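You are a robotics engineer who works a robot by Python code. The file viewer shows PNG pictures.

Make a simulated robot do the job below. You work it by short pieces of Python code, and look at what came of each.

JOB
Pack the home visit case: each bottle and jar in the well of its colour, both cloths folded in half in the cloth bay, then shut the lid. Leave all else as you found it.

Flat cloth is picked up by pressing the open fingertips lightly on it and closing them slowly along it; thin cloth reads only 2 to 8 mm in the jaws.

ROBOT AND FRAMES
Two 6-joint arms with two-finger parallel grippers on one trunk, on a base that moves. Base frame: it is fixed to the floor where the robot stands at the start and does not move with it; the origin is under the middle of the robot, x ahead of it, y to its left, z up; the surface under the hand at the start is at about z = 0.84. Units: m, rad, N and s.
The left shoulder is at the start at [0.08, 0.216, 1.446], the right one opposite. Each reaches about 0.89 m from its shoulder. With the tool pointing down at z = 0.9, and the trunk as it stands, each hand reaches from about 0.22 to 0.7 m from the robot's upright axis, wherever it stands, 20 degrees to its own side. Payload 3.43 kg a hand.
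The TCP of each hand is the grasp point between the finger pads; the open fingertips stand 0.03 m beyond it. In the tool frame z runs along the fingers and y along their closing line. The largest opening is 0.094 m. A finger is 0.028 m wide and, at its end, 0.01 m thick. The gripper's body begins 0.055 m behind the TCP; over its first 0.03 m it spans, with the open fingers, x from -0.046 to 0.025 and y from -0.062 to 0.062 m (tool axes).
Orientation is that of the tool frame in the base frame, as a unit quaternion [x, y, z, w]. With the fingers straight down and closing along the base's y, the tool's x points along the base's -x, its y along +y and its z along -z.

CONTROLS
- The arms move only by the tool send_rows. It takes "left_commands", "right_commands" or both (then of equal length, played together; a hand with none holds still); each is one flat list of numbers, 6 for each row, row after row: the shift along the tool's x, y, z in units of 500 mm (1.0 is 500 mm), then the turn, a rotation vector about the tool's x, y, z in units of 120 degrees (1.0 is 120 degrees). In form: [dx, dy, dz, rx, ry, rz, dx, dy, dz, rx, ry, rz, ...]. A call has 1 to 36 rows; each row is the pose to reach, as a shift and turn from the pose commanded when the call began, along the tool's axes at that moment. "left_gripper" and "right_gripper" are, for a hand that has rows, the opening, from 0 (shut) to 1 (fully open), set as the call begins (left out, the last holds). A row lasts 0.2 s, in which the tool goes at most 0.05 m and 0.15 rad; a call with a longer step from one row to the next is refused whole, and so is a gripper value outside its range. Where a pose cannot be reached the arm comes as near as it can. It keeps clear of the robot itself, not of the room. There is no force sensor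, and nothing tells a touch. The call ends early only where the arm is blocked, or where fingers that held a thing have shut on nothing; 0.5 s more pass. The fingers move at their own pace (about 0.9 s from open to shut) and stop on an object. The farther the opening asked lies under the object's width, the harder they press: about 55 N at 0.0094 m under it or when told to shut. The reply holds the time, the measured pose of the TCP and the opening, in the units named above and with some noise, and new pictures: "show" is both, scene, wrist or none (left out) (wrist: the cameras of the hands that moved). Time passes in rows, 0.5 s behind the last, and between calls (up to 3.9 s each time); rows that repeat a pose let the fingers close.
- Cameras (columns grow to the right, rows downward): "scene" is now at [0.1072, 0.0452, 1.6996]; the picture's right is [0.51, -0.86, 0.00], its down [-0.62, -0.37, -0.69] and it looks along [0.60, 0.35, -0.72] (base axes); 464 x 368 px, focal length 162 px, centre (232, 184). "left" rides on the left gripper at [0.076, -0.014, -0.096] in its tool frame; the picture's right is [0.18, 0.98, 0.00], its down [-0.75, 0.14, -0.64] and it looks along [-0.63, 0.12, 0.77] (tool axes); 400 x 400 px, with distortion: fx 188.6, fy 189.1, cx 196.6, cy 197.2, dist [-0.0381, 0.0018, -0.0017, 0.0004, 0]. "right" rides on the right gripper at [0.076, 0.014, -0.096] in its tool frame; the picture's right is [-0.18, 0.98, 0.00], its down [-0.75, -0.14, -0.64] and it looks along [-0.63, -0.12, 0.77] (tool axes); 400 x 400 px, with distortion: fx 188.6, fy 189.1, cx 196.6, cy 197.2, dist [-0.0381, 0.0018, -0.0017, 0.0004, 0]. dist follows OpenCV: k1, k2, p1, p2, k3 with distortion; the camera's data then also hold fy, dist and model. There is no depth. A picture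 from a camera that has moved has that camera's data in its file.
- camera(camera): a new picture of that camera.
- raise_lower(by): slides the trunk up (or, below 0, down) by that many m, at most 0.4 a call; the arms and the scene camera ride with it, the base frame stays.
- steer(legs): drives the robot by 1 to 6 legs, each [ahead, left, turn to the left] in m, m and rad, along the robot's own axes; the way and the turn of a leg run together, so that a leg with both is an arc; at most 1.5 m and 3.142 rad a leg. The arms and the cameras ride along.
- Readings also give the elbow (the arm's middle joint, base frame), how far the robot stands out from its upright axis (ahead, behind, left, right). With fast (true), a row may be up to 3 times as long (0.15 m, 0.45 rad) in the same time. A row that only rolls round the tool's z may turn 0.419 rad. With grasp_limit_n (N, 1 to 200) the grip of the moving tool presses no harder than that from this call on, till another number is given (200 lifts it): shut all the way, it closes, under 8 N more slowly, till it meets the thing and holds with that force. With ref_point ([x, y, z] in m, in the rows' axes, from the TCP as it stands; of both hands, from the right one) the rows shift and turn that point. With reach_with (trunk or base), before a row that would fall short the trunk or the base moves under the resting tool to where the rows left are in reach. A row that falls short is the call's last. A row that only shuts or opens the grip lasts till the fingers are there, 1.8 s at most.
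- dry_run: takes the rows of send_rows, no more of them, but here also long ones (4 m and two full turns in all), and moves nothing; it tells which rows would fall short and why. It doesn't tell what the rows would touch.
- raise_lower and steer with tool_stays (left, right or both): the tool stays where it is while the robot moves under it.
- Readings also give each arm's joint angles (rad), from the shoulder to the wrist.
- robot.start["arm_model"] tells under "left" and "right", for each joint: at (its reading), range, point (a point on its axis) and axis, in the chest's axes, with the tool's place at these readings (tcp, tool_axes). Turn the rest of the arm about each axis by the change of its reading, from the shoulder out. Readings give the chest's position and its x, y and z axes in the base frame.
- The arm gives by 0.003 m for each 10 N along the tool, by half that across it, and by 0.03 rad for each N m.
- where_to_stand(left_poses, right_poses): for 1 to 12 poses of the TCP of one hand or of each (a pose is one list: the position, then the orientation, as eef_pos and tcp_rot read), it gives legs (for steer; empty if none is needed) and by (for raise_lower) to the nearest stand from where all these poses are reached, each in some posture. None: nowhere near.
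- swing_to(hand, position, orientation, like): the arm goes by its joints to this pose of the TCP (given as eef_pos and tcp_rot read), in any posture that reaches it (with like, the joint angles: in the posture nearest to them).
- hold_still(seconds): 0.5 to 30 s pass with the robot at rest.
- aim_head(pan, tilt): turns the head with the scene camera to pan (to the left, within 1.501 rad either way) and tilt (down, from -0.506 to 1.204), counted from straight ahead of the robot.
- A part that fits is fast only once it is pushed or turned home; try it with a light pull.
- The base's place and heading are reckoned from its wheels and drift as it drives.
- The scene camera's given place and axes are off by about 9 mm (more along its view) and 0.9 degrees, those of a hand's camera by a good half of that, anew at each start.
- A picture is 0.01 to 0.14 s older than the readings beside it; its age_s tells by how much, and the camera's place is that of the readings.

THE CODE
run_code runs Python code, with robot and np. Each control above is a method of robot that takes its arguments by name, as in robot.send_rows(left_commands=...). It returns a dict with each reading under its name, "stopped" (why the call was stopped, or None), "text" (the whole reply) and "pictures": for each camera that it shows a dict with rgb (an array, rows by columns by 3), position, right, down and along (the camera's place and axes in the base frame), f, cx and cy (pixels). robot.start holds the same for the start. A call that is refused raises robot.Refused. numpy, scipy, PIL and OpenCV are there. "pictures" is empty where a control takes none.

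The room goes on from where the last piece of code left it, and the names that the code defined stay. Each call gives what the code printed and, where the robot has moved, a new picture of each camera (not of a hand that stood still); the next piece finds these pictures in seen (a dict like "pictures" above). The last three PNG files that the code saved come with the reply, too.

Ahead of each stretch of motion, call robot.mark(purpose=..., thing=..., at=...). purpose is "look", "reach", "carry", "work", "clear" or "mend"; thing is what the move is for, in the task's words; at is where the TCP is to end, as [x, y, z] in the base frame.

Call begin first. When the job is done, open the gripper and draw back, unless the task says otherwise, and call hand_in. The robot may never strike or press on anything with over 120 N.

Request:
begin()

```text
The code runs in /workdir/runs/start0.
time: 0.0
left_eef_pos: [0.2017, 0.2474, 0.9999]
left_tcp_rot: [0.0, 1.0, 0.0, 0.0]
left_width: 0.094
left_joint angles: [0.255, -0.637, 0.0, 2.553, 0.0, -1.916, -0.255]
left_elbow: [-0.1, 0.169, 1.132]
right_eef_pos: [0.5923, 0.0332, 0.9996]
right_tcp_rot: [0.0, 1.0, 0.0, 0.0]
right_width: 0.094
right_joint angles: [-0.452, 0.656, 0.0, 1.105, 0.0, -1.761, 0.452]
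right_elbow: [0.305, -0.106, 1.181]
trunk travel left (down, up): [-0.777, 0.063]
robot x, y, heading: [-0.0043, 0.0027, -0.0]
stands out: [0.64, 0.33, 0.31, 0.31]
chest position: [0.0002, 0.0002, 1.4454]
chest axes: [[1.0, 0.0, -0.0002], [0.0, 1.0, -0.0001], [0.0002, 0.0001, 1.0]]
head pan, tilt: [0.531, 0.806]
at 0 s; pictures: scene, right, left
```

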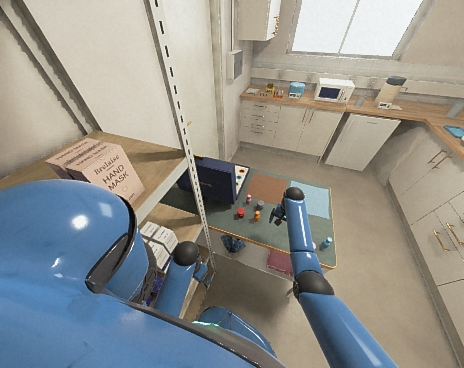

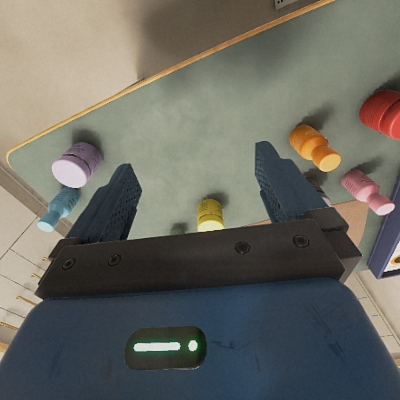

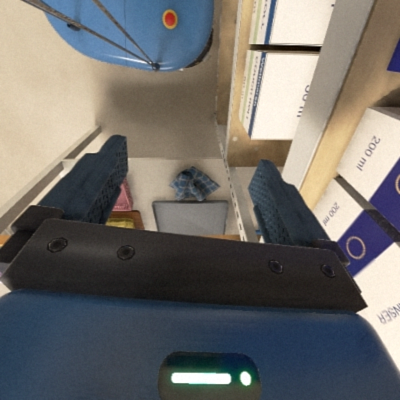

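```python
import numpy as np, cv2, json
from PIL import Image
s=robot.start
for k,v in s.items():
    if k not in('pictures','text'): print(k,v)
for k,p in s['pictures'].items():
    print(k,{a:b for a,b in p.items() if a!='rgb'})
im=s['pictures']['scene']['rgb']
Image.fromarray(im[130:310,150:370]).resize((1320,1080),Image.LANCZOS).save('a.png')
Image.fromarray(im).resize((1392,1104),Image.LANCZOS).save('b.png')
```

```text
stopped None
time 0.0
left_eef_pos [0.2017, 0.2474, 0.9999]
left_tcp_rot [0.0, 1.0, 0.0, 0.0]
left_width 0.094
left_joint angles [0.255, -0.637, 0.0, 2.553, 0.0, -1.916, -0.255]
left_elbow [-0.1, 0.169, 1.132]
right_eef_pos [0.5923, 0.0332, 0.9996]
right_tcp_rot [0.0, 1.0, 0.0, 0.0]
right_width 0.094
right_joint angles [-0.452, 0.656, 0.0, 1.105, 0.0, -1.761, 0.452]
right_elbow [0.305, -0.106, 1.181]
trunk travel left (down, up) [-0.777, 0.063]
robot x, y, heading [-0.0043, 0.0027, -0.0]
stands out [0.64, 0.33, 0.31, 0.31]
chest position [0.0002, 0.0002, 1.4454]
chest axes [[1.0, 0.0, -0.0002], [0.0, 1.0, -0.0001], [0.0002, 0.0001, 1.0]]
head pan, tilt [0.531, 0.806]
arm_model {'left': {'at': [0.25499, -0.63652, 0.0, 2.55377, 0.0, -1.91672, -0.25499], 'range': [[-1.8675, 1.8675], [-1.15192, 2.16421], [0.0, 0.0], [0.03491, 2.56563], [-2.86234, 2.86234], [-2.00713, 2.00713], [-3.00197, 3.00197]], 'point': [[0.0798, 0.2156, 0.1021], [0.0798, 0.2156, 0.0002], [0.0172, 0.1993, -0.0872], [-0.0999, 0.1687, -0.3132], [0.0048, 0.196, -0.3135], [0.2013, 0.2472, -0.2402], [0.2014, 0.2473, -0.3102]], 'axis': [[-0.0002, -0.0001, 1.0], [0.2523, -0.9677, 0.0], [0.0, 0.0, 0.0], [0.2523, -0.9677, 0.0], [-0.9102, -0.2373, -0.3396], [0.2523, -0.9677, 0.0], [-0.0005, -0.0002, 1.0]], 'slides': [False, False, False, False, False, False, False], 'tcp': [0.2014, 0.2473, -0.4452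], 'tool_axes': [[-1.0, 0.0, -0.0005], [0.0, 1.0, 0.0002], [0.0005, 0.0002, -1.0]]}, 'right': {'at': [-0.45239, 0.65694, 0.0, 1.1041, -0.00035, -1.76139, 0.45274], 'range': [[-1.8675, 1.8675], [-1.15192, 2.16421], [0.0, 0.0], [0.03491, 2.56563], [-2.86234, 2.86234], [-2.00713, 2.00713], [-3.00197, 3.00197]], 'point': [[0.0798, -0.2157, 0.1021], [0.0798, -0.2157, 0.0002], [0.1395, -0.1867, -0.0859], [0.3053, -0.1061, -0.2642], [0.4013, -0.0595, -0.2813], [0.592, 0.0332, -0.2404], [0.592, 0.0332, -0.3104]], 'axis': [[0.0002, 0.0001, -1.0], [0.4371, -0.8994, 0.0], [0.0, 0.0, 0.0], [0.4371, -0.8994, 0.0], [0.8832, 0.4292, 0.1892], [0.437, -0.8995, 0.0004], [-0.0001, -0.0005, -1.0]], 'slides': [False, False, False, False, False, False, False], 'tcp': [0.592, 0.0331, -0.4454], 'tool_axes': [[-1.0, 0.0004, 0.0001], [0.0004, 1.0, -0.0005], [-0.0001, -0.0005, -1.0]]}}
scene {'position': array([0.1072, 0.0452, 1.6996]), 'right': array([ 0.5057, -0.8627,  0.    ]), 'down': array([-0.6232, -0.3653, -0.6915]), 'along': array([ 0.5965,  0.3497, -0.7224]), 'f': 162.3, 'cx': 232.0, 'cy': 184.0, 'age_s': 0.026}
right {'position': array([0.5158, 0.0482, 1.096 ]), 'right': array([ 0.1839,  0.9829, -0.0013]), 'down': array([ 0.7539, -0.1402,  0.6418]), 'along': array([ 0.6307, -0.119 , -0.7669]), 'f': 188.6, 'cx': 196.6, 'cy': 197.2, 'fy': 189.1, 'dist': array([-0.0381,  0.0018, -0.0017,  0.0004,  0.    ]), 'model': 'radial', 'age_s': 0.014}
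left {'position': array([0.1245, 0.2322, 1.096 ]), 'right': array([-1.846e-01,  9.828e-01, -6.000e-04]), 'down': array([0.7536, 0.1419, 0.6419]), 'along': array([ 0.6309,  0.118 , -0.7669]), 'f': 188.6, 'cx': 196.6, 'cy': 197.2, 'fy': 189.1, 'dist': array([-0.0381,  0.0018, -0.0017,  0.0004,  0.    ]), 'model': 'radial', 'age_s': 0.018}
at 0 s; pictures: a.png, b.png
```

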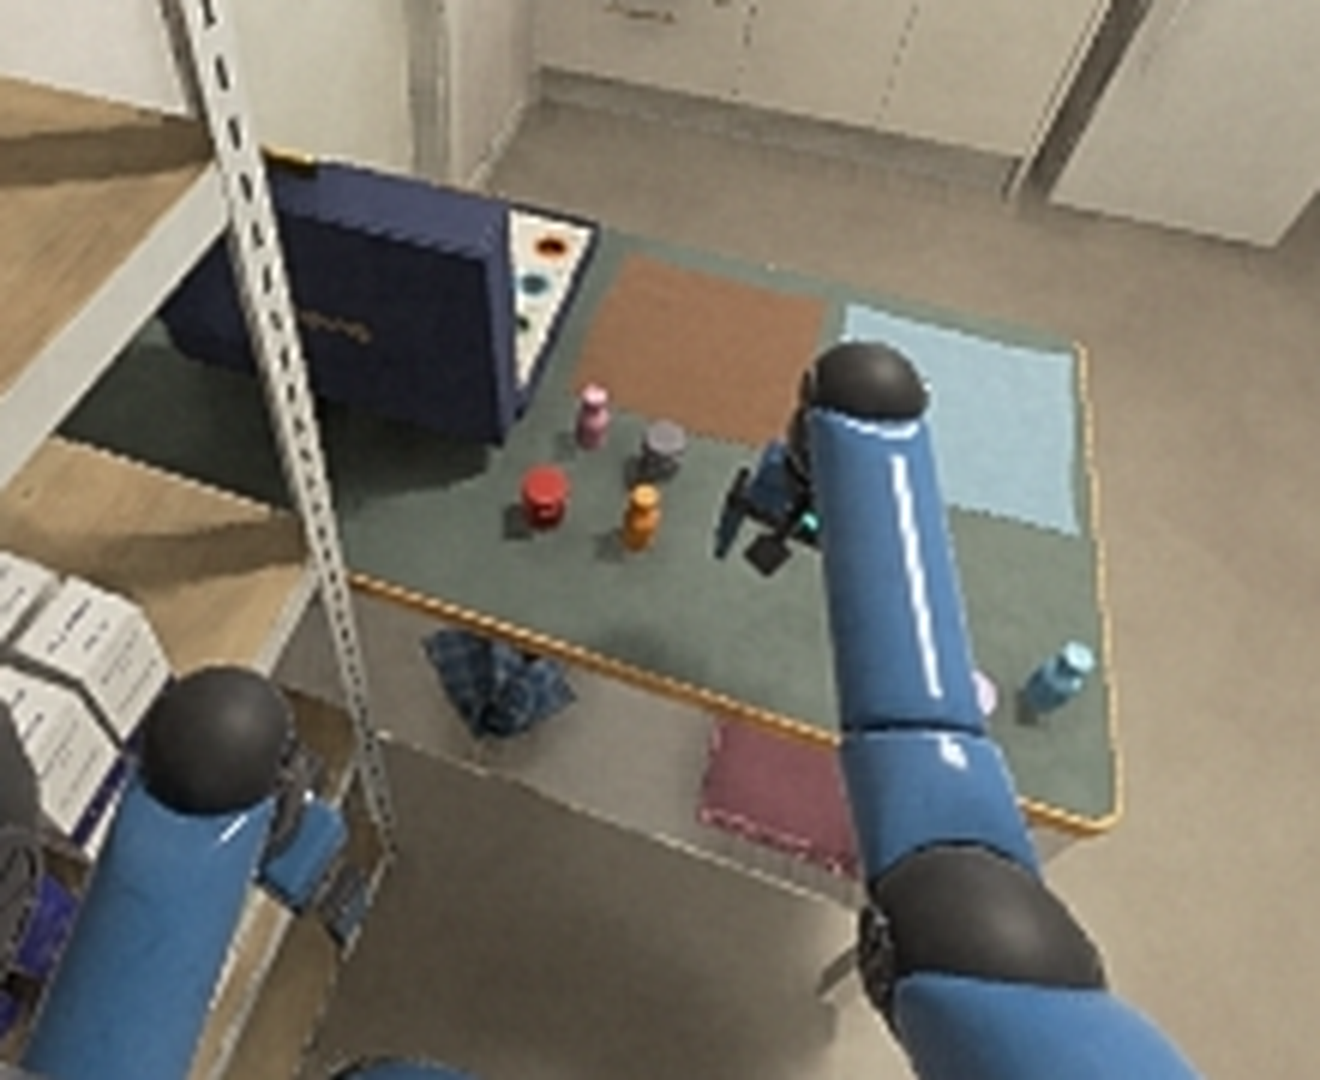

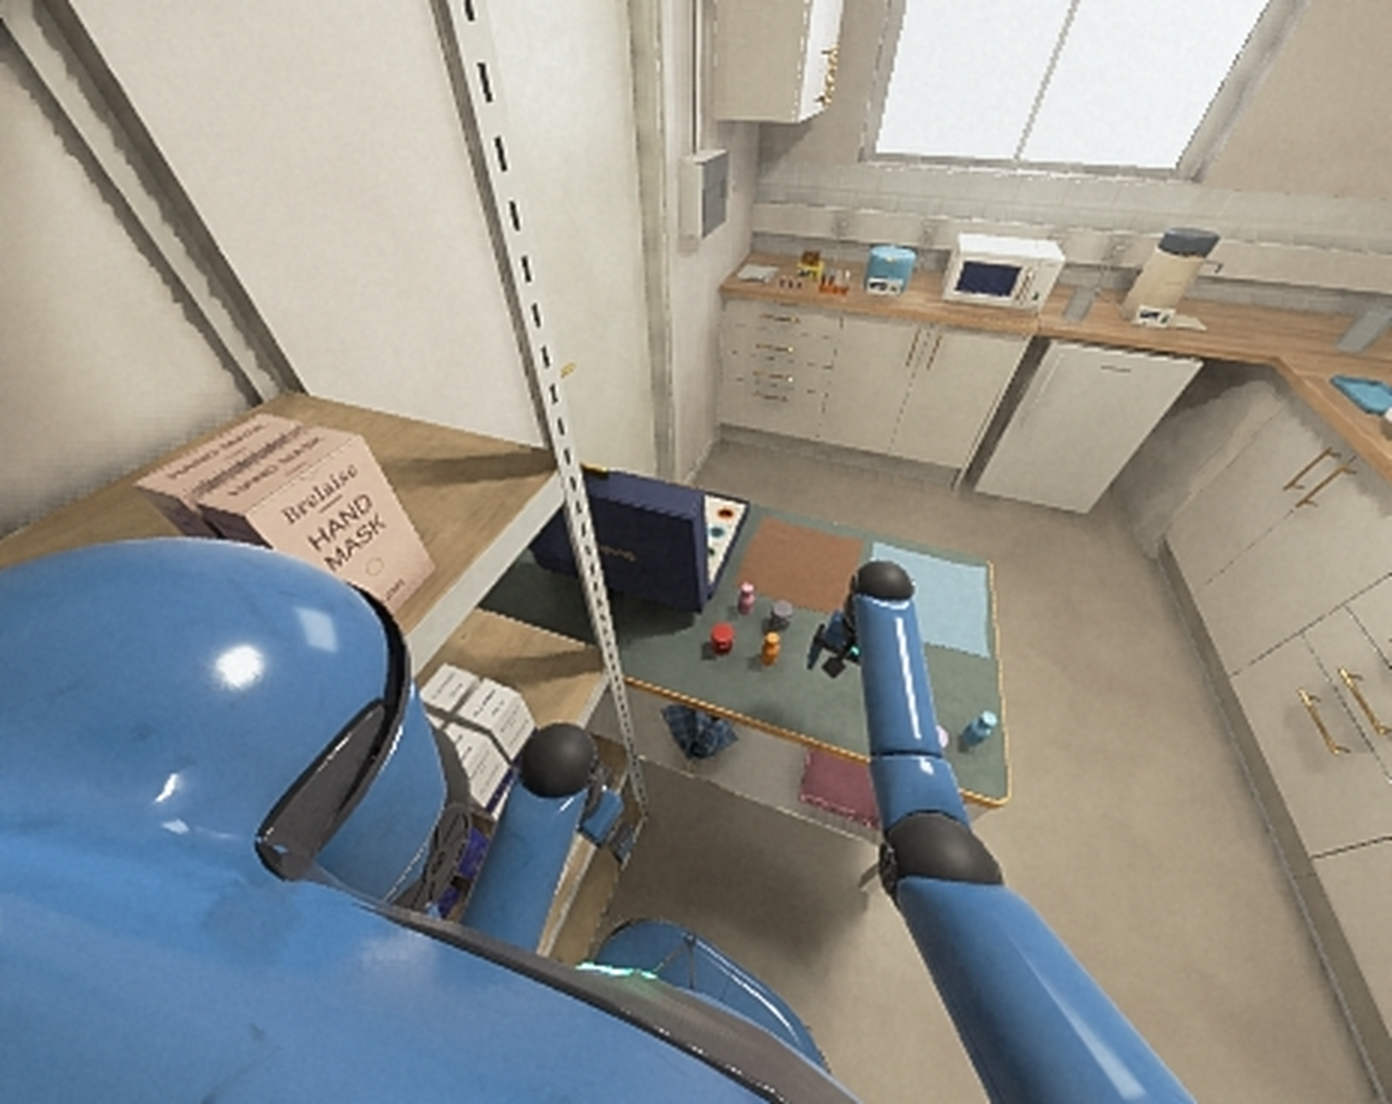

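```python
def ray(p,u,v):
    fx=p['f']; fy=p.get('fy',fx)
    x=(u-p['cx'])/fx; y=(v-p['cy'])/fy
    if 'dist' in p and p['dist'] is not None:
        K=np.array([[fx,0,p['cx']],[0,fy,p['cy']],[0,0,1.]])
        x,y=cv2.undistortPoints(np.array([[[u,v]]],float),K,np.array(p['dist'],float))[0,0]
    d=x*np.array(p['right'])+y*np.array(p['down'])+np.array(p['along'])
    return np.array(p['position'],float),d/np.linalg.norm(d)
def bp(p,u,v,z):
    o,d=ray(p,u,v); return o+d*(z-o[2])/d[2]
def proj(p,X):
    X=np.atleast_2d(X)-np.array(p['position'])
    c=np.stack([X@p['right'],X@p['down'],X@p['along']],1)
    x=c[:,0]/c[:,2]; y=c[:,1]/c[:,2]
    if 'dist' in p and p['dist'] is not None:
        k1,k2,p1,p2,k3=p['dist']; r2=x*x+y*y; f=1+k1*r2+k2*r2**2+k3*r2**3
        x,y=x*f+2*p1*x*y+p2*(r2+2*x*x), y*f+p1*(r2+2*y*y)+2*p2*x*y
    return np.stack([x*p['f']+p['cx'],y*p.get('fy',p['f'])+p['cy']],1)
def tri(obs):
    A=np.zeros((3,3));b=np.zeros(3)
    for p,u,v in obs:
        o,d=ray(p,u,v);M=np.eye(3)-np.outer(d,d);A+=M;b+=M@o
    X=np.linalg.solve(A,b)
    return X,[np.round(proj(p,X)[0]-[u,v],1) for p,u,v in obs]
def ortho(p,z,x0,x1,y0,y1,res=0.001,grid=0.1):
    xs=np.arange(x1,x0,-res); ys=np.arange(y1,y0,-res)
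    X,Y=np.meshgrid(xs,ys,indexing='ij')
    P=np.stack([X.ravel(),Y.ravel(),np.full(X.size,z)],1)
    uv=proj(p,P).astype(np.float32)
    uv[((P-p['position'])@p['along'])<0.02]=-100
    im=cv2.remap(np.ascontiguousarray(p['rgb']),uv[:,0].reshape(X.shape),uv[:,1].reshape(X.shape),cv2.INTER_CUBIC)
    if grid:
        ov=im.copy()
        for gx in np.arange(np.ceil(x0/grid)*grid,x1,grid):
            r=int(round((x1-gx)/res)); cv2.line(ov,(0,r),(im.shape[1],r),(255,255,0),1)
        for gy in np.arange(np.ceil(y0/grid)*grid,y1,grid):
            c=int(round((y1-gy)/res)); cv2.line(ov,(c,0),(c,im.shape[0]),(255,255,0),1)
        im=cv2.addWeighted(ov,0.35,im,0.65,0)
        for gx in np.arange(np.ceil(x0/grid)*grid,x1,grid):
            r=int(round((x1-gx)/res)); cv2.putText(im,'%.2f'%gx,(2,r-2),0,0.4,(255,255,0),1)
        for gy in np.arange(np.ceil(y0/grid)*grid,y1,grid):
            c=int(round((y1-gy)/res)); cv2.putText(im,'%.2f'%gy,(c+2,12),0,0.4,(255,255,0),1)
    return im
def save(im,n): Image.fromarray(im).save(n)
def crop(p,u0,v0,u1,v1,k,n):
    im=p['rgb'][v0:v1,u0:u1]
    im=np.array(Image.fromarray(im).resize((im.shape[1]*k,im.shape[0]*k),Image.BICUBIC))
    st=10 if k>=6 else 20
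    for u in range((u0//st+1)*st,u1,st):
        c=int((u-u0+.5)*k); cv2.line(im,(c,0),(c,8),(255,255,0),1); cv2.putText(im,str(u),(c-10,20),0,0.35,(255,255,0),1)
    for v in range((v0//st+1)*st,v1,st):
        c=int((v-v0+.5)*k); cv2.line(im,(0,c),(8,c),(255,255,0),1); cv2.putText(im,str(v),(10,c+4),0,0.35,(255,255,0),1)
    save(im,n)
S0=s['pictures']['scene'];R0=s['pictures']['right'];L0=s['pictures']['left']
save(ortho(S0,0.84,0,1.6,-0.6,1.2,0.0015),'a.png')
save(ortho(R0,0.84,0.2,1.1,-0.5,0.6,0.001),'b.png')
save(ortho(S0,0.0,-0.5,3.5,-2,2.5,0.004,0.5),'c.png')
```

```text
at 0 s; pictures: a.png, b.png, c.png
```

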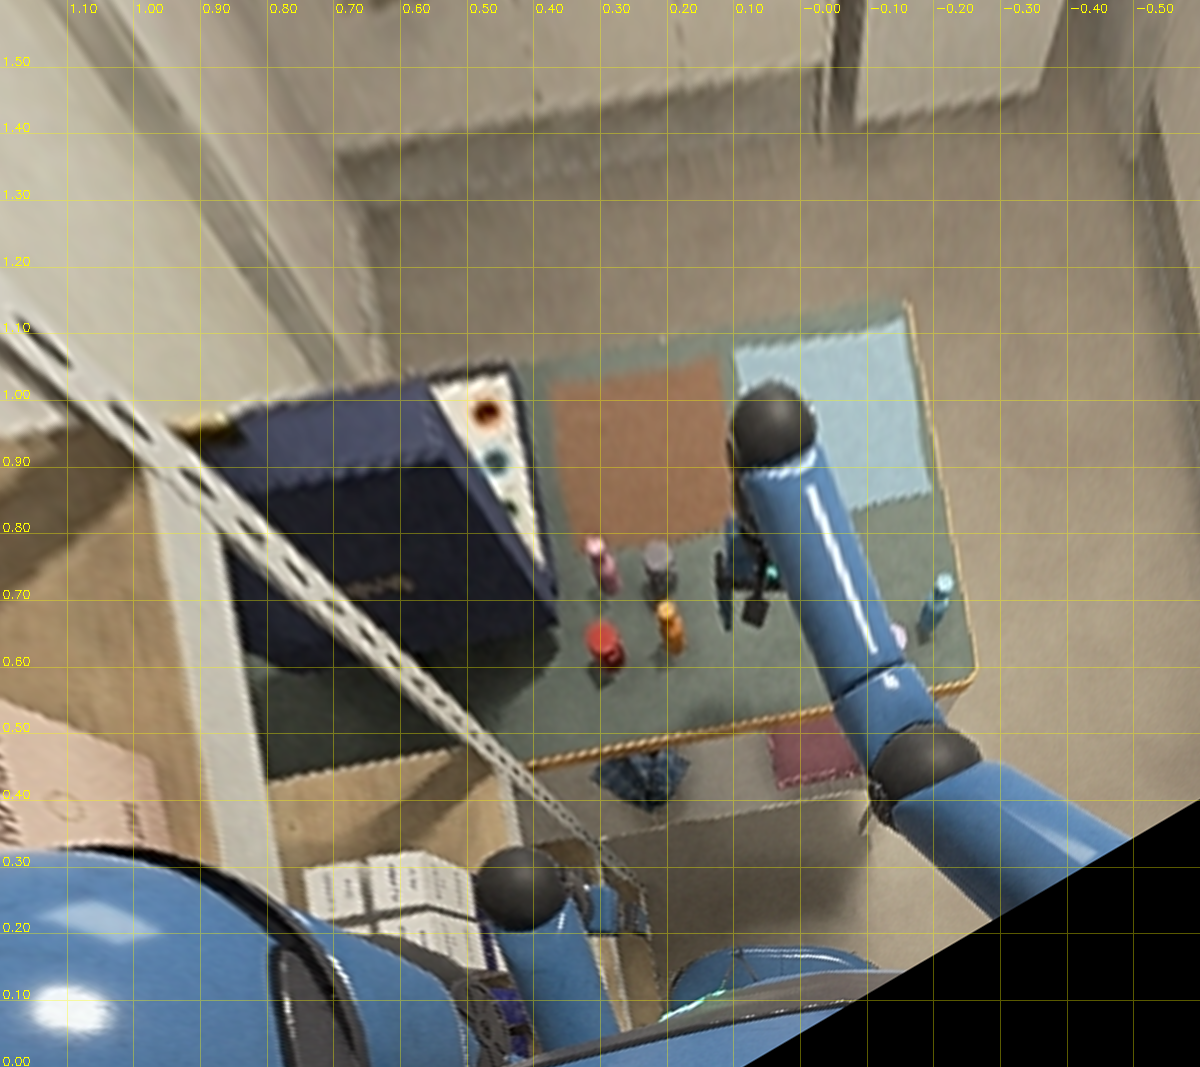

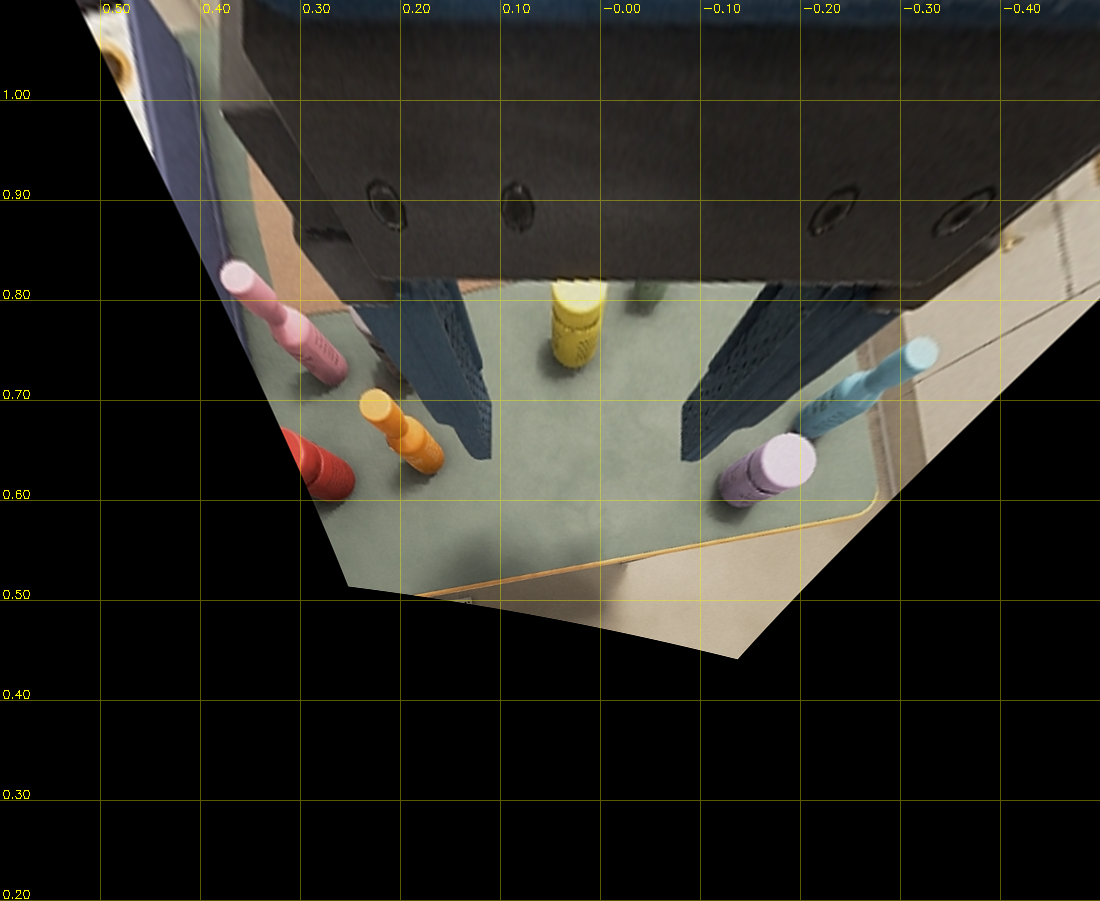

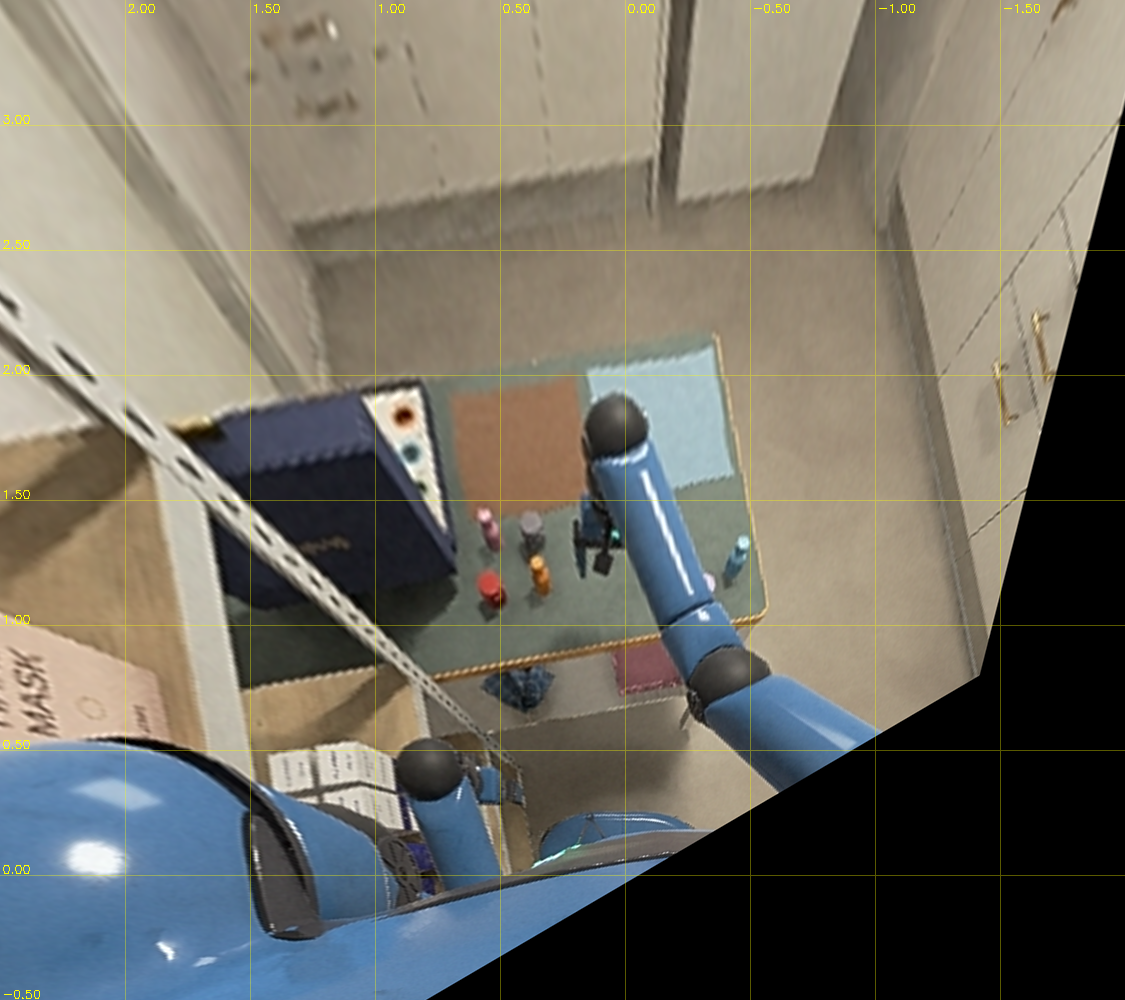

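```python
robot.mark(purpose="look",thing="way round the table",at=[0.592,0.033,1.0])
r=robot.aim_head(pan=-0.9,tilt=0.85)
print(r['text'])
S1=r['pictures']['scene']
save(np.array(Image.fromarray(S1['rgb']).resize((1392,1104),Image.LANCZOS)),'a.png')
save(ortho(S1,0.0,-1.5,3.0,-2.5,1.5,0.004,0.5),'c.png')
```

```text
time: 1.9
left_eef_pos: [0.2017, 0.2474, 0.9999]
left_tcp_rot: [0.0, 1.0, 0.0, 0.0]
left_width: 0.094
left_joint angles: [0.255, -0.637, 0.0, 2.553, 0.0, -1.916, -0.255]
left_elbow: [-0.1, 0.169, 1.132]
right_eef_pos: [0.5923, 0.0332, 0.9996]
right_tcp_rot: [0.0, 1.0, 0.0, 0.0]
right_width: 0.094
right_joint angles: [-0.452, 0.656, 0.0, 1.105, 0.0, -1.761, 0.452]
right_elbow: [0.305, -0.106, 1.181]
trunk travel left (down, up): [-0.777, 0.063]
robot x, y, heading: [-0.0043, 0.0027, -0.0]
stands out: [0.64, 0.33, 0.31, 0.31]
chest position: [0.0002, 0.0002, 1.4454]
chest axes: [[1.0, 0.0, -0.0001], [0.0, 1.0, -0.0001], [0.0001, 0.0001, 1.0]]
head pan, tilt: [-0.902, 0.848]
at 2 s; pictures: scene, a.png, c.png
```

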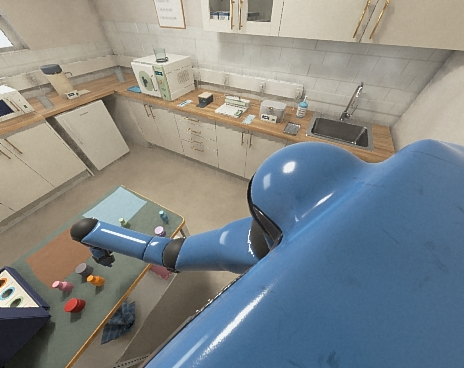

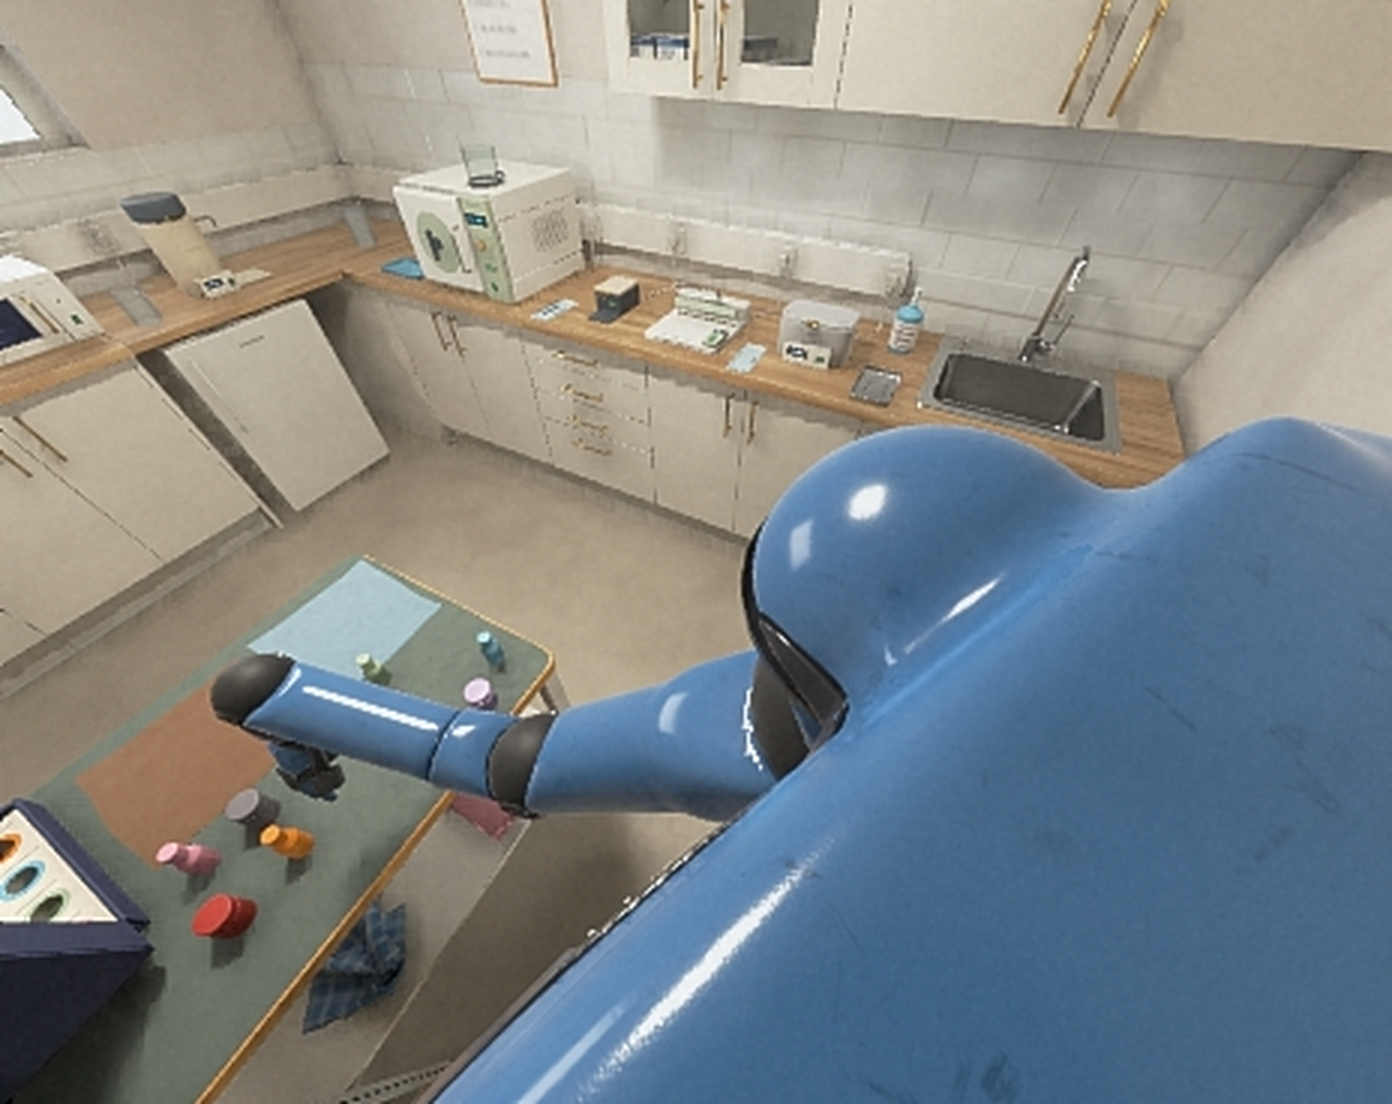

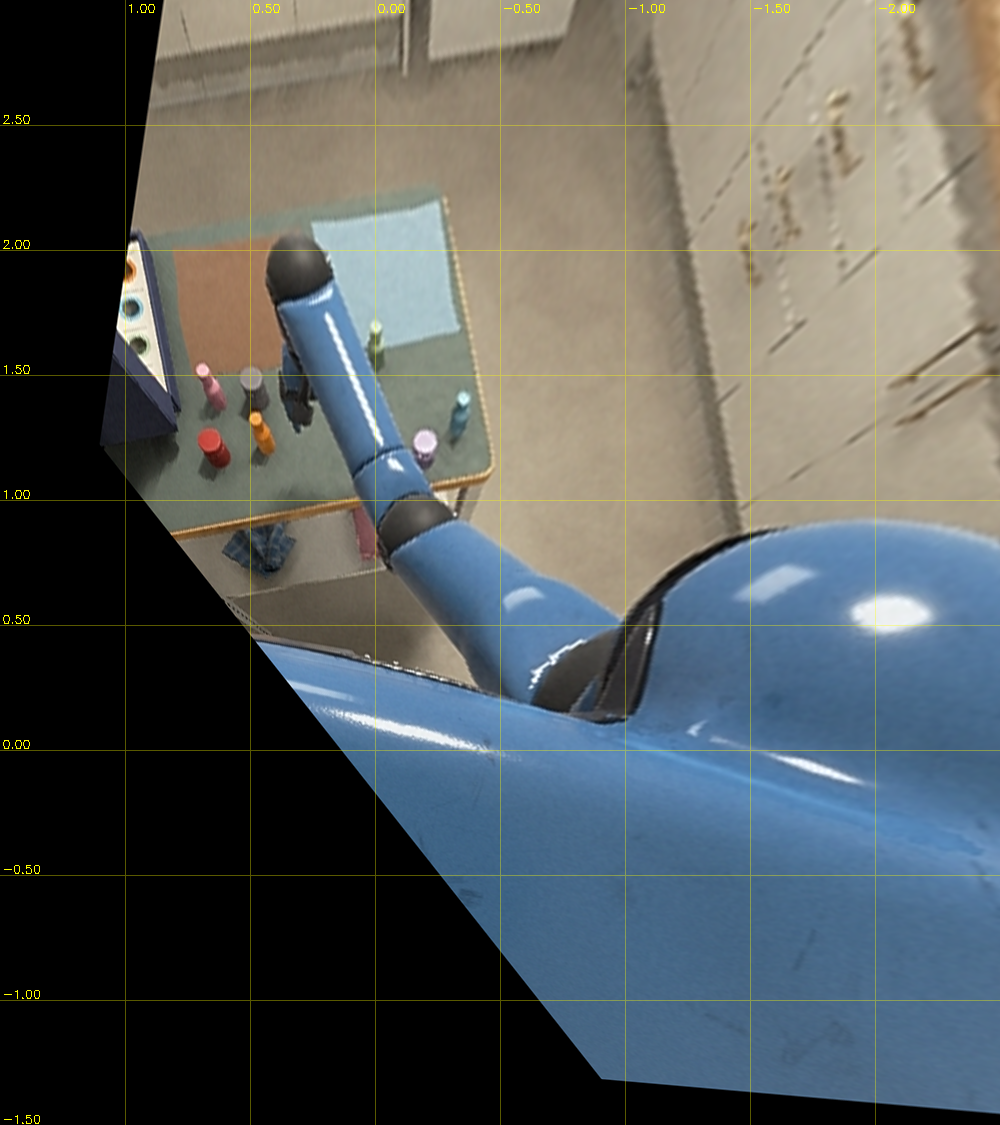

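```python
print({a:b for a,b in S1.items() if a!='rgb'})
th=np.radians(10.3)
def room(P): return np.round([P[0]*np.cos(th)+P[1]*np.sin(th),-P[0]*np.sin(th)+P[1]*np.cos(th),P[2]],3)
for n,p,u,v,z in [('counter back wall',S1,1168,380,0.9),('counter back wall2',S1,1184,452,0.9),('counter front corner',S1,345,275,0.9),('counter front',S1,900,418,0.9),('plinth',S1,740,552,0),('plinth',S1,460,440,0),('tblcorner near',S1,553,657,.84),('tblcorner far',S1,365,555,.84),('tbl near edge',S1,200,1100,.84),('tblcorner near',S0,1008,802,.84),('tblcorner far',S0,991,562,.84),('tbl near',S0,630,681,.84),('post floor',S0,646,815,0),('far plinth',S0,720,440,0),('fridge',S0,1088,512,0.02),('left wall',S0,680,480,0),('farcounter',S0,722,290,0.9),('farcounter',S0,1270,365,0.9)]:
    P=bp(p,u/3-.33,v/3-.33,z); print(n,np.round(P,3),room(P))
crop(S1,0,170,200,330,6,'a.png')
crop(R0,0,60,400,290,3,'b.png')
crop(L0,0,0,400,290,3,'c.png')
```

```text
{'position': array([ 0.084 , -0.0679,  1.6959]), 'right': array([-7.844e-01, -6.203e-01,  1.000e-04]), 'down': array([-0.4654,  0.5884, -0.6612]), 'along': array([ 0.41  , -0.5187, -0.7502]), 'f': 162.3, 'cx': 232.0, 'cy': 184.0, 'age_s': 0.046}
counter back wall [-0.199 -2.119  0.9  ] [-0.575 -2.049  0.9  ]
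counter back wall2 [-0.277 -1.705  0.9  ] [-0.578 -1.628  0.9  ]
counter front corner [ 2.737 -0.935  0.9  ] [ 2.526 -1.41   0.9  ]
counter front [ 0.382 -1.388  0.9  ] [ 0.127 -1.434  0.9  ]
plinth [ 0.858 -1.369  0.   ] [ 0.599 -1.501  0.   ]
plinth [ 2.641 -1.072  0.   ] [ 2.407 -1.527  0.   ]
tblcorner near [ 0.605 -0.269  0.84 ] [ 0.547 -0.373  0.84 ]
tblcorner far [ 1.156 -0.174  0.84 ] [ 1.106 -0.378  0.84 ]
tbl near edge [0.478 0.377 0.84 ] [0.538 0.285 0.84 ]
tblcorner near [ 0.587 -0.265  0.84 ] [ 0.53  -0.366  0.84 ]
tblcorner far [ 1.148 -0.163  0.84 ] [ 1.101 -0.366  0.84 ]
tbl near [0.452 0.399 0.84 ] [0.516 0.312 0.84 ]
post floor [0.43  0.423 0.   ] [0.499 0.339 0.   ]
far plinth [2.421 1.236 0.   ] [2.603 0.783 0.   ]
fridge [ 2.775 -0.745  0.02 ] [ 2.597 -1.229  0.02 ]
left wall [1.954 1.239 0.   ] [2.144 0.87  0.   ]
farcounter [2.305 1.197 0.9  ] [2.482 0.766 0.9  ]
farcounter [ 2.622 -0.876  0.9  ] [ 2.423 -1.33   0.9  ]
at 2 s; pictures: a.png, b.png, c.png
```

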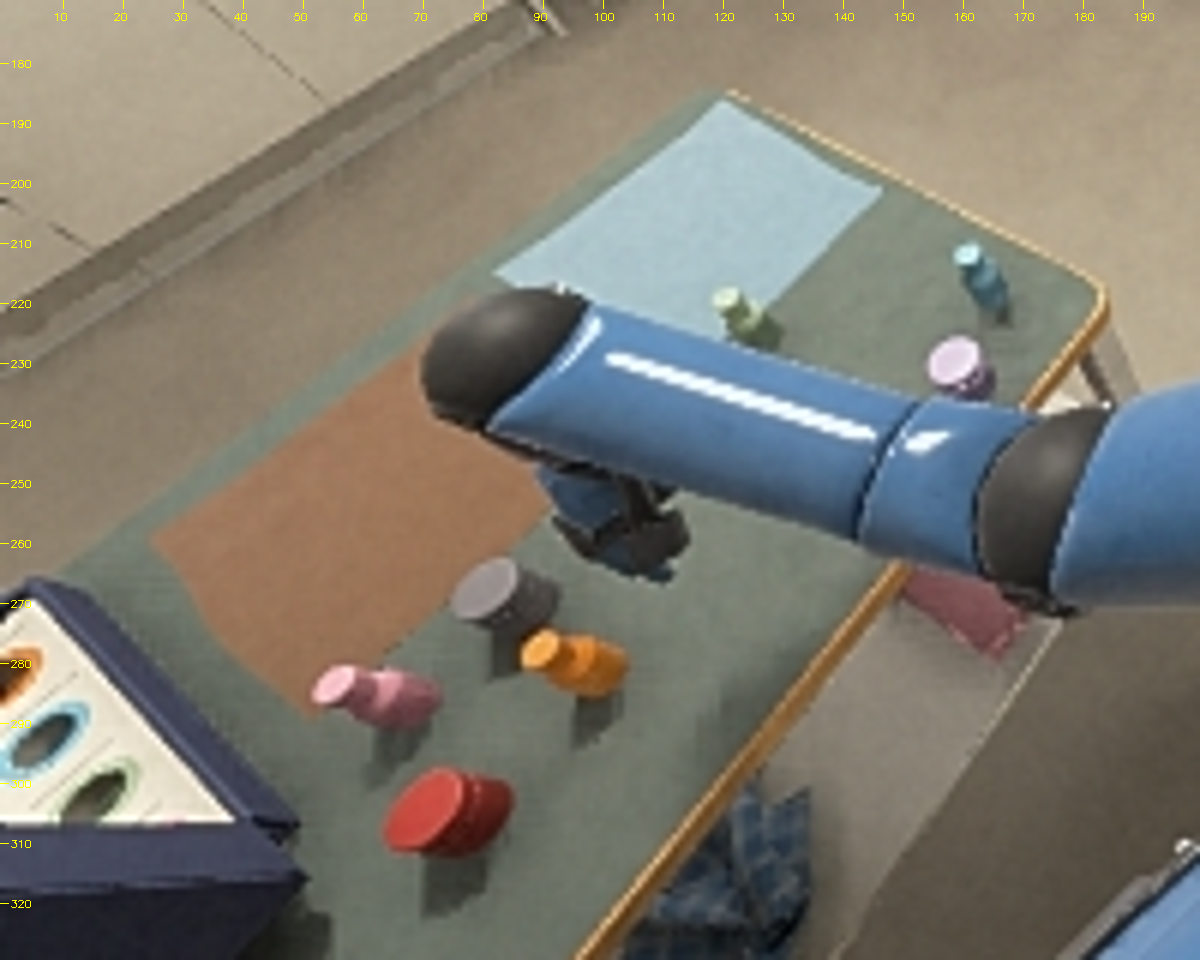

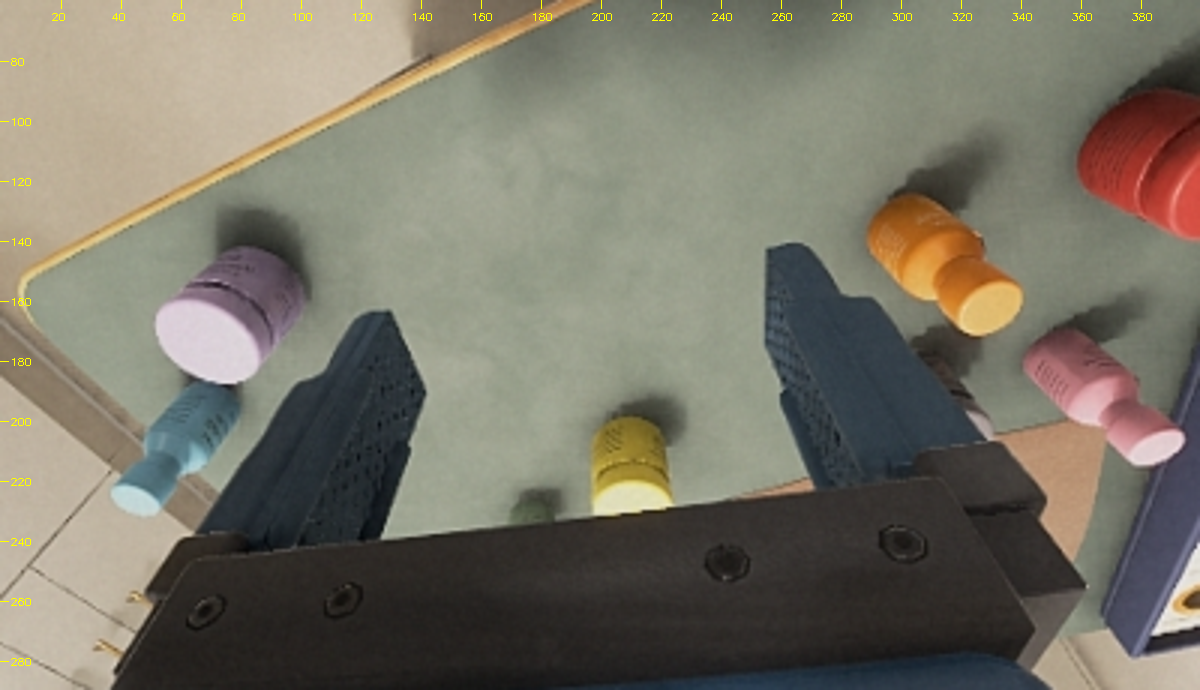

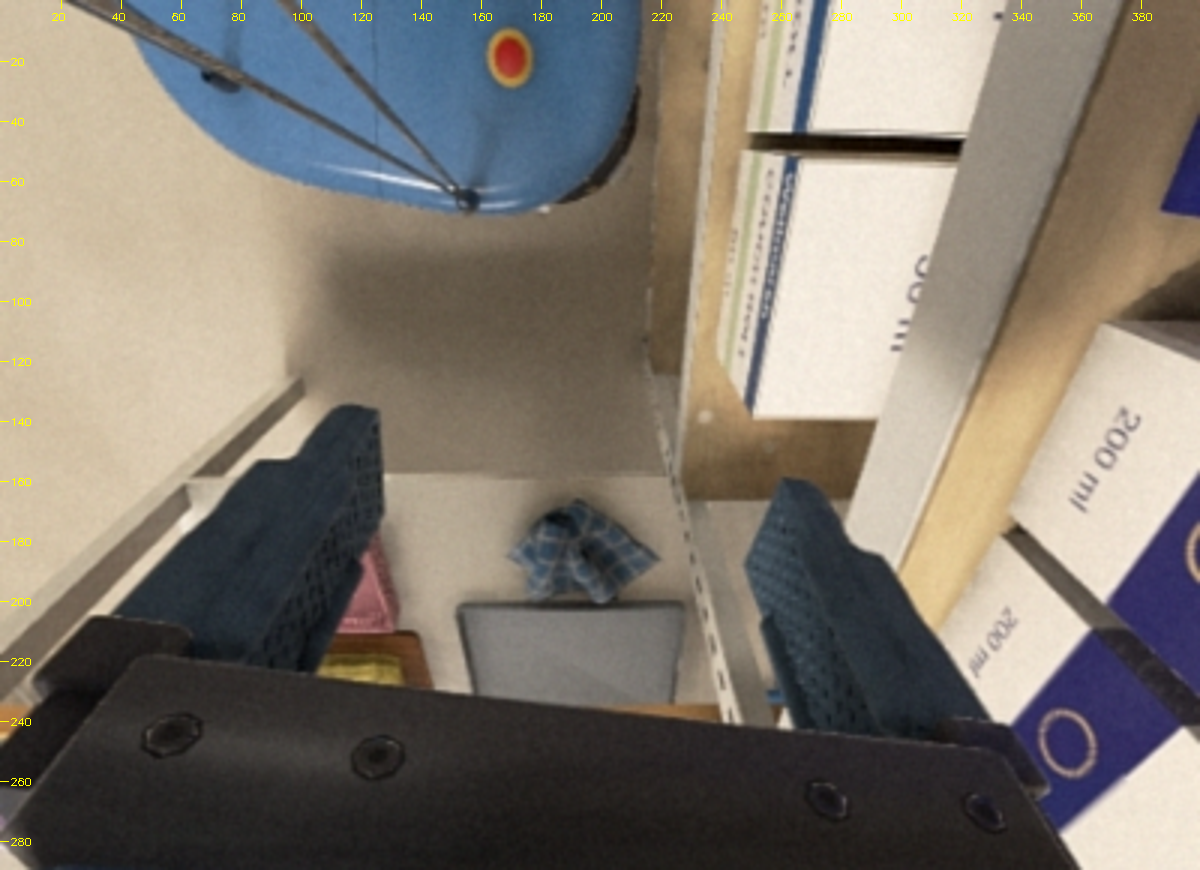

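```python
save(ortho(L0,0.0,-0.6,1.4,-1.5,0.8,0.0025,0.25),'a.png')
tops={'lilac':[(R0,68.5,173),(S1,158.8,229.5)],
'blue':[(R0,44.5,225),(S1,160.5,211.8),(S0,329.3,239.3)],
'orange':[(R0,329,161),(S1,89.7,277.7),(S0,257,212.2)],
'pink':[(R0,386.5,207.5),(S1,55.3,283.7),(S0,248.5,195.8)]}
for k,o in tops.items():
    X,e=tri(o);print(k,np.round(X,4),room(X),e)
X,e=tri([(R0,5.5,156),(S1,184,219),(S0,336,267)]);print(X,e)
```

```text
lilac [ 0.6115 -0.129   0.9074] [ 0.579 -0.236  0.907] [array([0.1, 4.3]), array([0.5, 0.9])]
blue [ 0.6688 -0.193   0.9298] [ 0.624 -0.31   0.93 ] [array([0.6, 2.9]), array([1.2, 1.9]), array([ 1.1, -1.2])]
orange [0.6613 0.1914 0.8896] [0.685 0.07  0.89 ] [array([0.8, 1.9]), array([1.4, 2. ]), array([ 0.9, -1.1])]
pink [0.7428 0.287  0.9026] [0.782 0.15  0.903] [array([ 0.8, -1.3]), array([1.1, 2. ]), array([ 1.1, -1.4])]
[ 0.59118526 -0.26499318  0.8453028 ] [array([-0.3,  1.5]), array([0.8, 1. ]), array([ 0.3, -1.1])]
at 2 s; pictures: a.png
```

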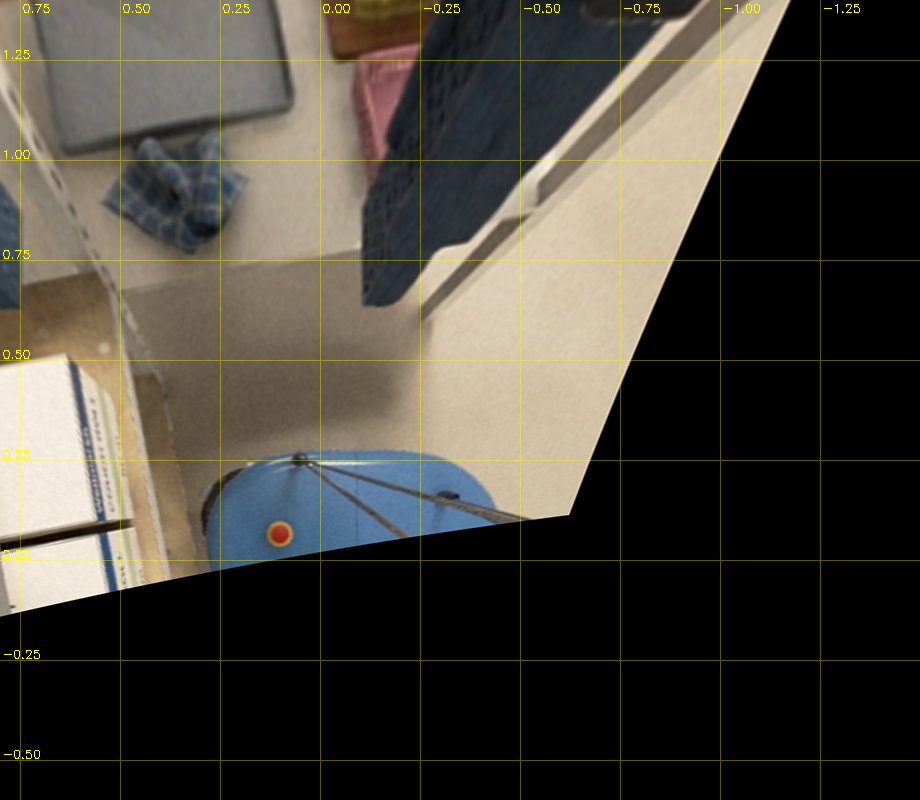

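```python
from scipy.spatial.transform import Rotation as Rot, Slerp
from scipy.optimize import least_squares
from scipy.interpolate import CubicSpline, PchipInterpolator
RD=Rot.from_quat([0,1,0,0])
def ori(yaw=0,tilt=0,side=0):
    # yaw: heading (deg) of the tool's -x; tilt: fingers lean toward that heading; side: fingers lean to the left of it
    return Rot.from_euler('z',yaw,degrees=True)*Rot.from_euler('y',-tilt,degrees=True)*Rot.from_euler('x',side,degrees=True)*RD
last=r
cmd={h:(np.array(last[h+'_eef_pos']),Rot.from_quat(last[h+'_tcp_rot'])) for h in('left','right')}
PICS=[]
def keep(r,tag=''):
    for k,p in r['pictures'].items():
        p=dict(p);p['cam']=k;p['tag']=tag;p['time']=r['time']
        if k!='scene': p['tp']=np.array(r[k+'_eef_pos']);p['tR']=Rot.from_quat(r[k+'_tcp_rot']);p['w']=r[k+'_width']
        p['base']=r['robot x, y, heading']
        PICS.append(p); print('pic',len(PICS)-1,k,tag)
keep(s,'start')
def sync(r,hands=('left','right')):
    for h in hands: cmd[h]=(np.array(r[h+'_eef_pos']),Rot.from_quat(r[h+'_tcp_rot']))
def brief(r):
    print('t',r['time'],'stopped',r['stopped'],'base',r['robot x, y, heading'],'chest z',r['chest position'][2])
    for h in('left','right'):
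        e=(Rot.from_quat(r[h+'_tcp_rot'])*cmd[h][1].inv()).as_rotvec()
        print(' ',h,r[h+'_eef_pos'],'w',r[h+'_width'],'err mm',np.round(1000*(np.array(r[h+'_eef_pos'])-cmd[h][0]),1),'rot',np.round(e,3),'q',r[h+'_joint angles'],'elb',r[h+'_elbow'])
def dense(p0,R0,wps,blend=0.04):
    P=[np.array(p0,float)]+[np.array(w[0],float) for w in wps]; Rs=[R0]
    for w in wps: Rs.append(w[1] if len(w)>1 and w[1] is not None else Rs[-1])
    L=[max(np.linalg.norm(P[i+1]-P[i]),(Rs[i+1]*Rs[i].inv()).magnitude()/3,1e-5) for i in range(len(P)-1)]
    S=np.r_[0,np.cumsum(L)]; ss=np.linspace(0,S[-1],600); P=np.array(P)
    def lin(t): return np.stack([np.interp(t,S,P[:,k]) for k in range(3)],-1)
    X=lin(ss)
    for i in range(1,len(P)-1):
        b=min(blend,L[i-1]/2,L[i]/2); m=np.abs(ss-S[i])<b
        t=((ss[m]-S[i]+b)/(2*b))[:,None]
        X[m]=(1-t)**2*lin(S[i]-b)+2*t*(1-t)*P[i]+t**2*lin(S[i]+b)
    return X,Slerp(S,Rot.concatenate(Rs))(np.clip(ss,0,S[-1]))
def timed(X,Rr,v=0.045,vend=0.012,v0=0.018,acc=0.014,n=None):
    dl=np.linalg.norm(np.diff(X,axis=0),axis=1); da=(Rr[1:]*Rr[:-1].inv()).magnitude()
    d=np.maximum(np.maximum(dl,da*0.045/0.135),1e-9); S=np.r_[0,np.cumsum(d)]; Sm=(S[1:]+S[:-1])/2
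    sp=np.minimum(v,np.minimum(np.sqrt((v0*.6)**2+2*acc*Sm),np.sqrt((vend*.6)**2+2*acc*0.6*(S[-1]-Sm))))
    T=np.r_[0,np.cumsum(d/sp)]
    N=n or max(1,int(np.ceil(T[-1])))
    idx=np.interp(np.arange(1,N+1)/N*T[-1],T,np.arange(len(X)))
    Xo=np.stack([np.interp(idx,np.arange(len(X)),X[:,k]) for k in range(3)],1)
    Ro=Slerp(np.arange(len(X)),Rr)(np.clip(idx,0,len(X)-1))
    return [(Xo[i],Ro[i]) for i in range(N)]
def path(h,wps,blend=0.04,start=None,**k):
    p0,R0_=start or cmd[h]
    return timed(*dense(p0,R0_,wps,blend),**k)
def torows(h,poses):
    p0,R0_=cmd[h]; out=[]
    for p,R in poses: out+=list(R0_.inv().apply(p-p0)/0.5)+list((R0_.inv()*R).as_rotvec()/np.radians(120))
    return [float(x) for x in out]
def play(left=None,right=None,lg=None,rg=None,show='wrist',tag='',dry=False,**k):
    global last
    ps={h:list(p) for h,p in(('left',left),('right',right)) if p is not None}
    N=max(len(p) for p in ps.values())
    for h in ps: ps[h]+= [ps[h][-1]]*(N-len(ps[h]))
    a={h+'_commands':torows(h,ps[h]) for h in ps}
    if dry:
        r=robot.dry_run(**a); print(N,'rows',r['text']); return r
    if lg is not None:a['left_gripper']=float(min(1,lg/0.094))
    if rg is not None:a['right_gripper']=float(min(1,rg/0.094))
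    if show: a['show']=show
    r=robot.send_rows(**a,**k); last=r
    for h in ps: cmd[h]=ps[h][-1]
    print(N,'rows');brief(r); keep(r,tag)
    if r['stopped']: print(r['text'])
    return r
tgt=np.array([0.610,-0.133,0.975])
pr=path('right',[((0.606,-0.09,0.995),),(tgt,)])
play(right=pr,dry=True)
robot.mark(purpose="reach",thing="lilac jar",at=tgt.tolist())
r=play(right=pr,rg=0.078,tag='over lilac')
crop(PICS[-1],60,60,340,290,4,'a.png')
```

```text
pic 0 scene start
pic 1 right start
pic 2 left start
7 rows every row is in reach
7 rows
t 3.8 stopped None base [-0.0043, 0.0027, -0.0] chest z 1.4454
  left [0.2019, 0.2473, 0.9996] w 0.094 err mm [ 0.2 -0.1 -0.3] rot [0. 0. 0.] q [0.255, -0.635, 0.0, 2.553, 0.0, -1.916, -0.255] elb [-0.1, 0.169, 1.132]
  right [0.6099, -0.1334, 0.9753] w 0.078 err mm [-0.1 -0.4  0.3] rot [0. 0. 0.] q [-0.154, 0.539, 0.0, 1.234, 0.0, -1.773, 0.154] elb [0.295, -0.182, 1.153]
pic 3 right over lilac
at 4 s; pictures: scene, right, a.png
```

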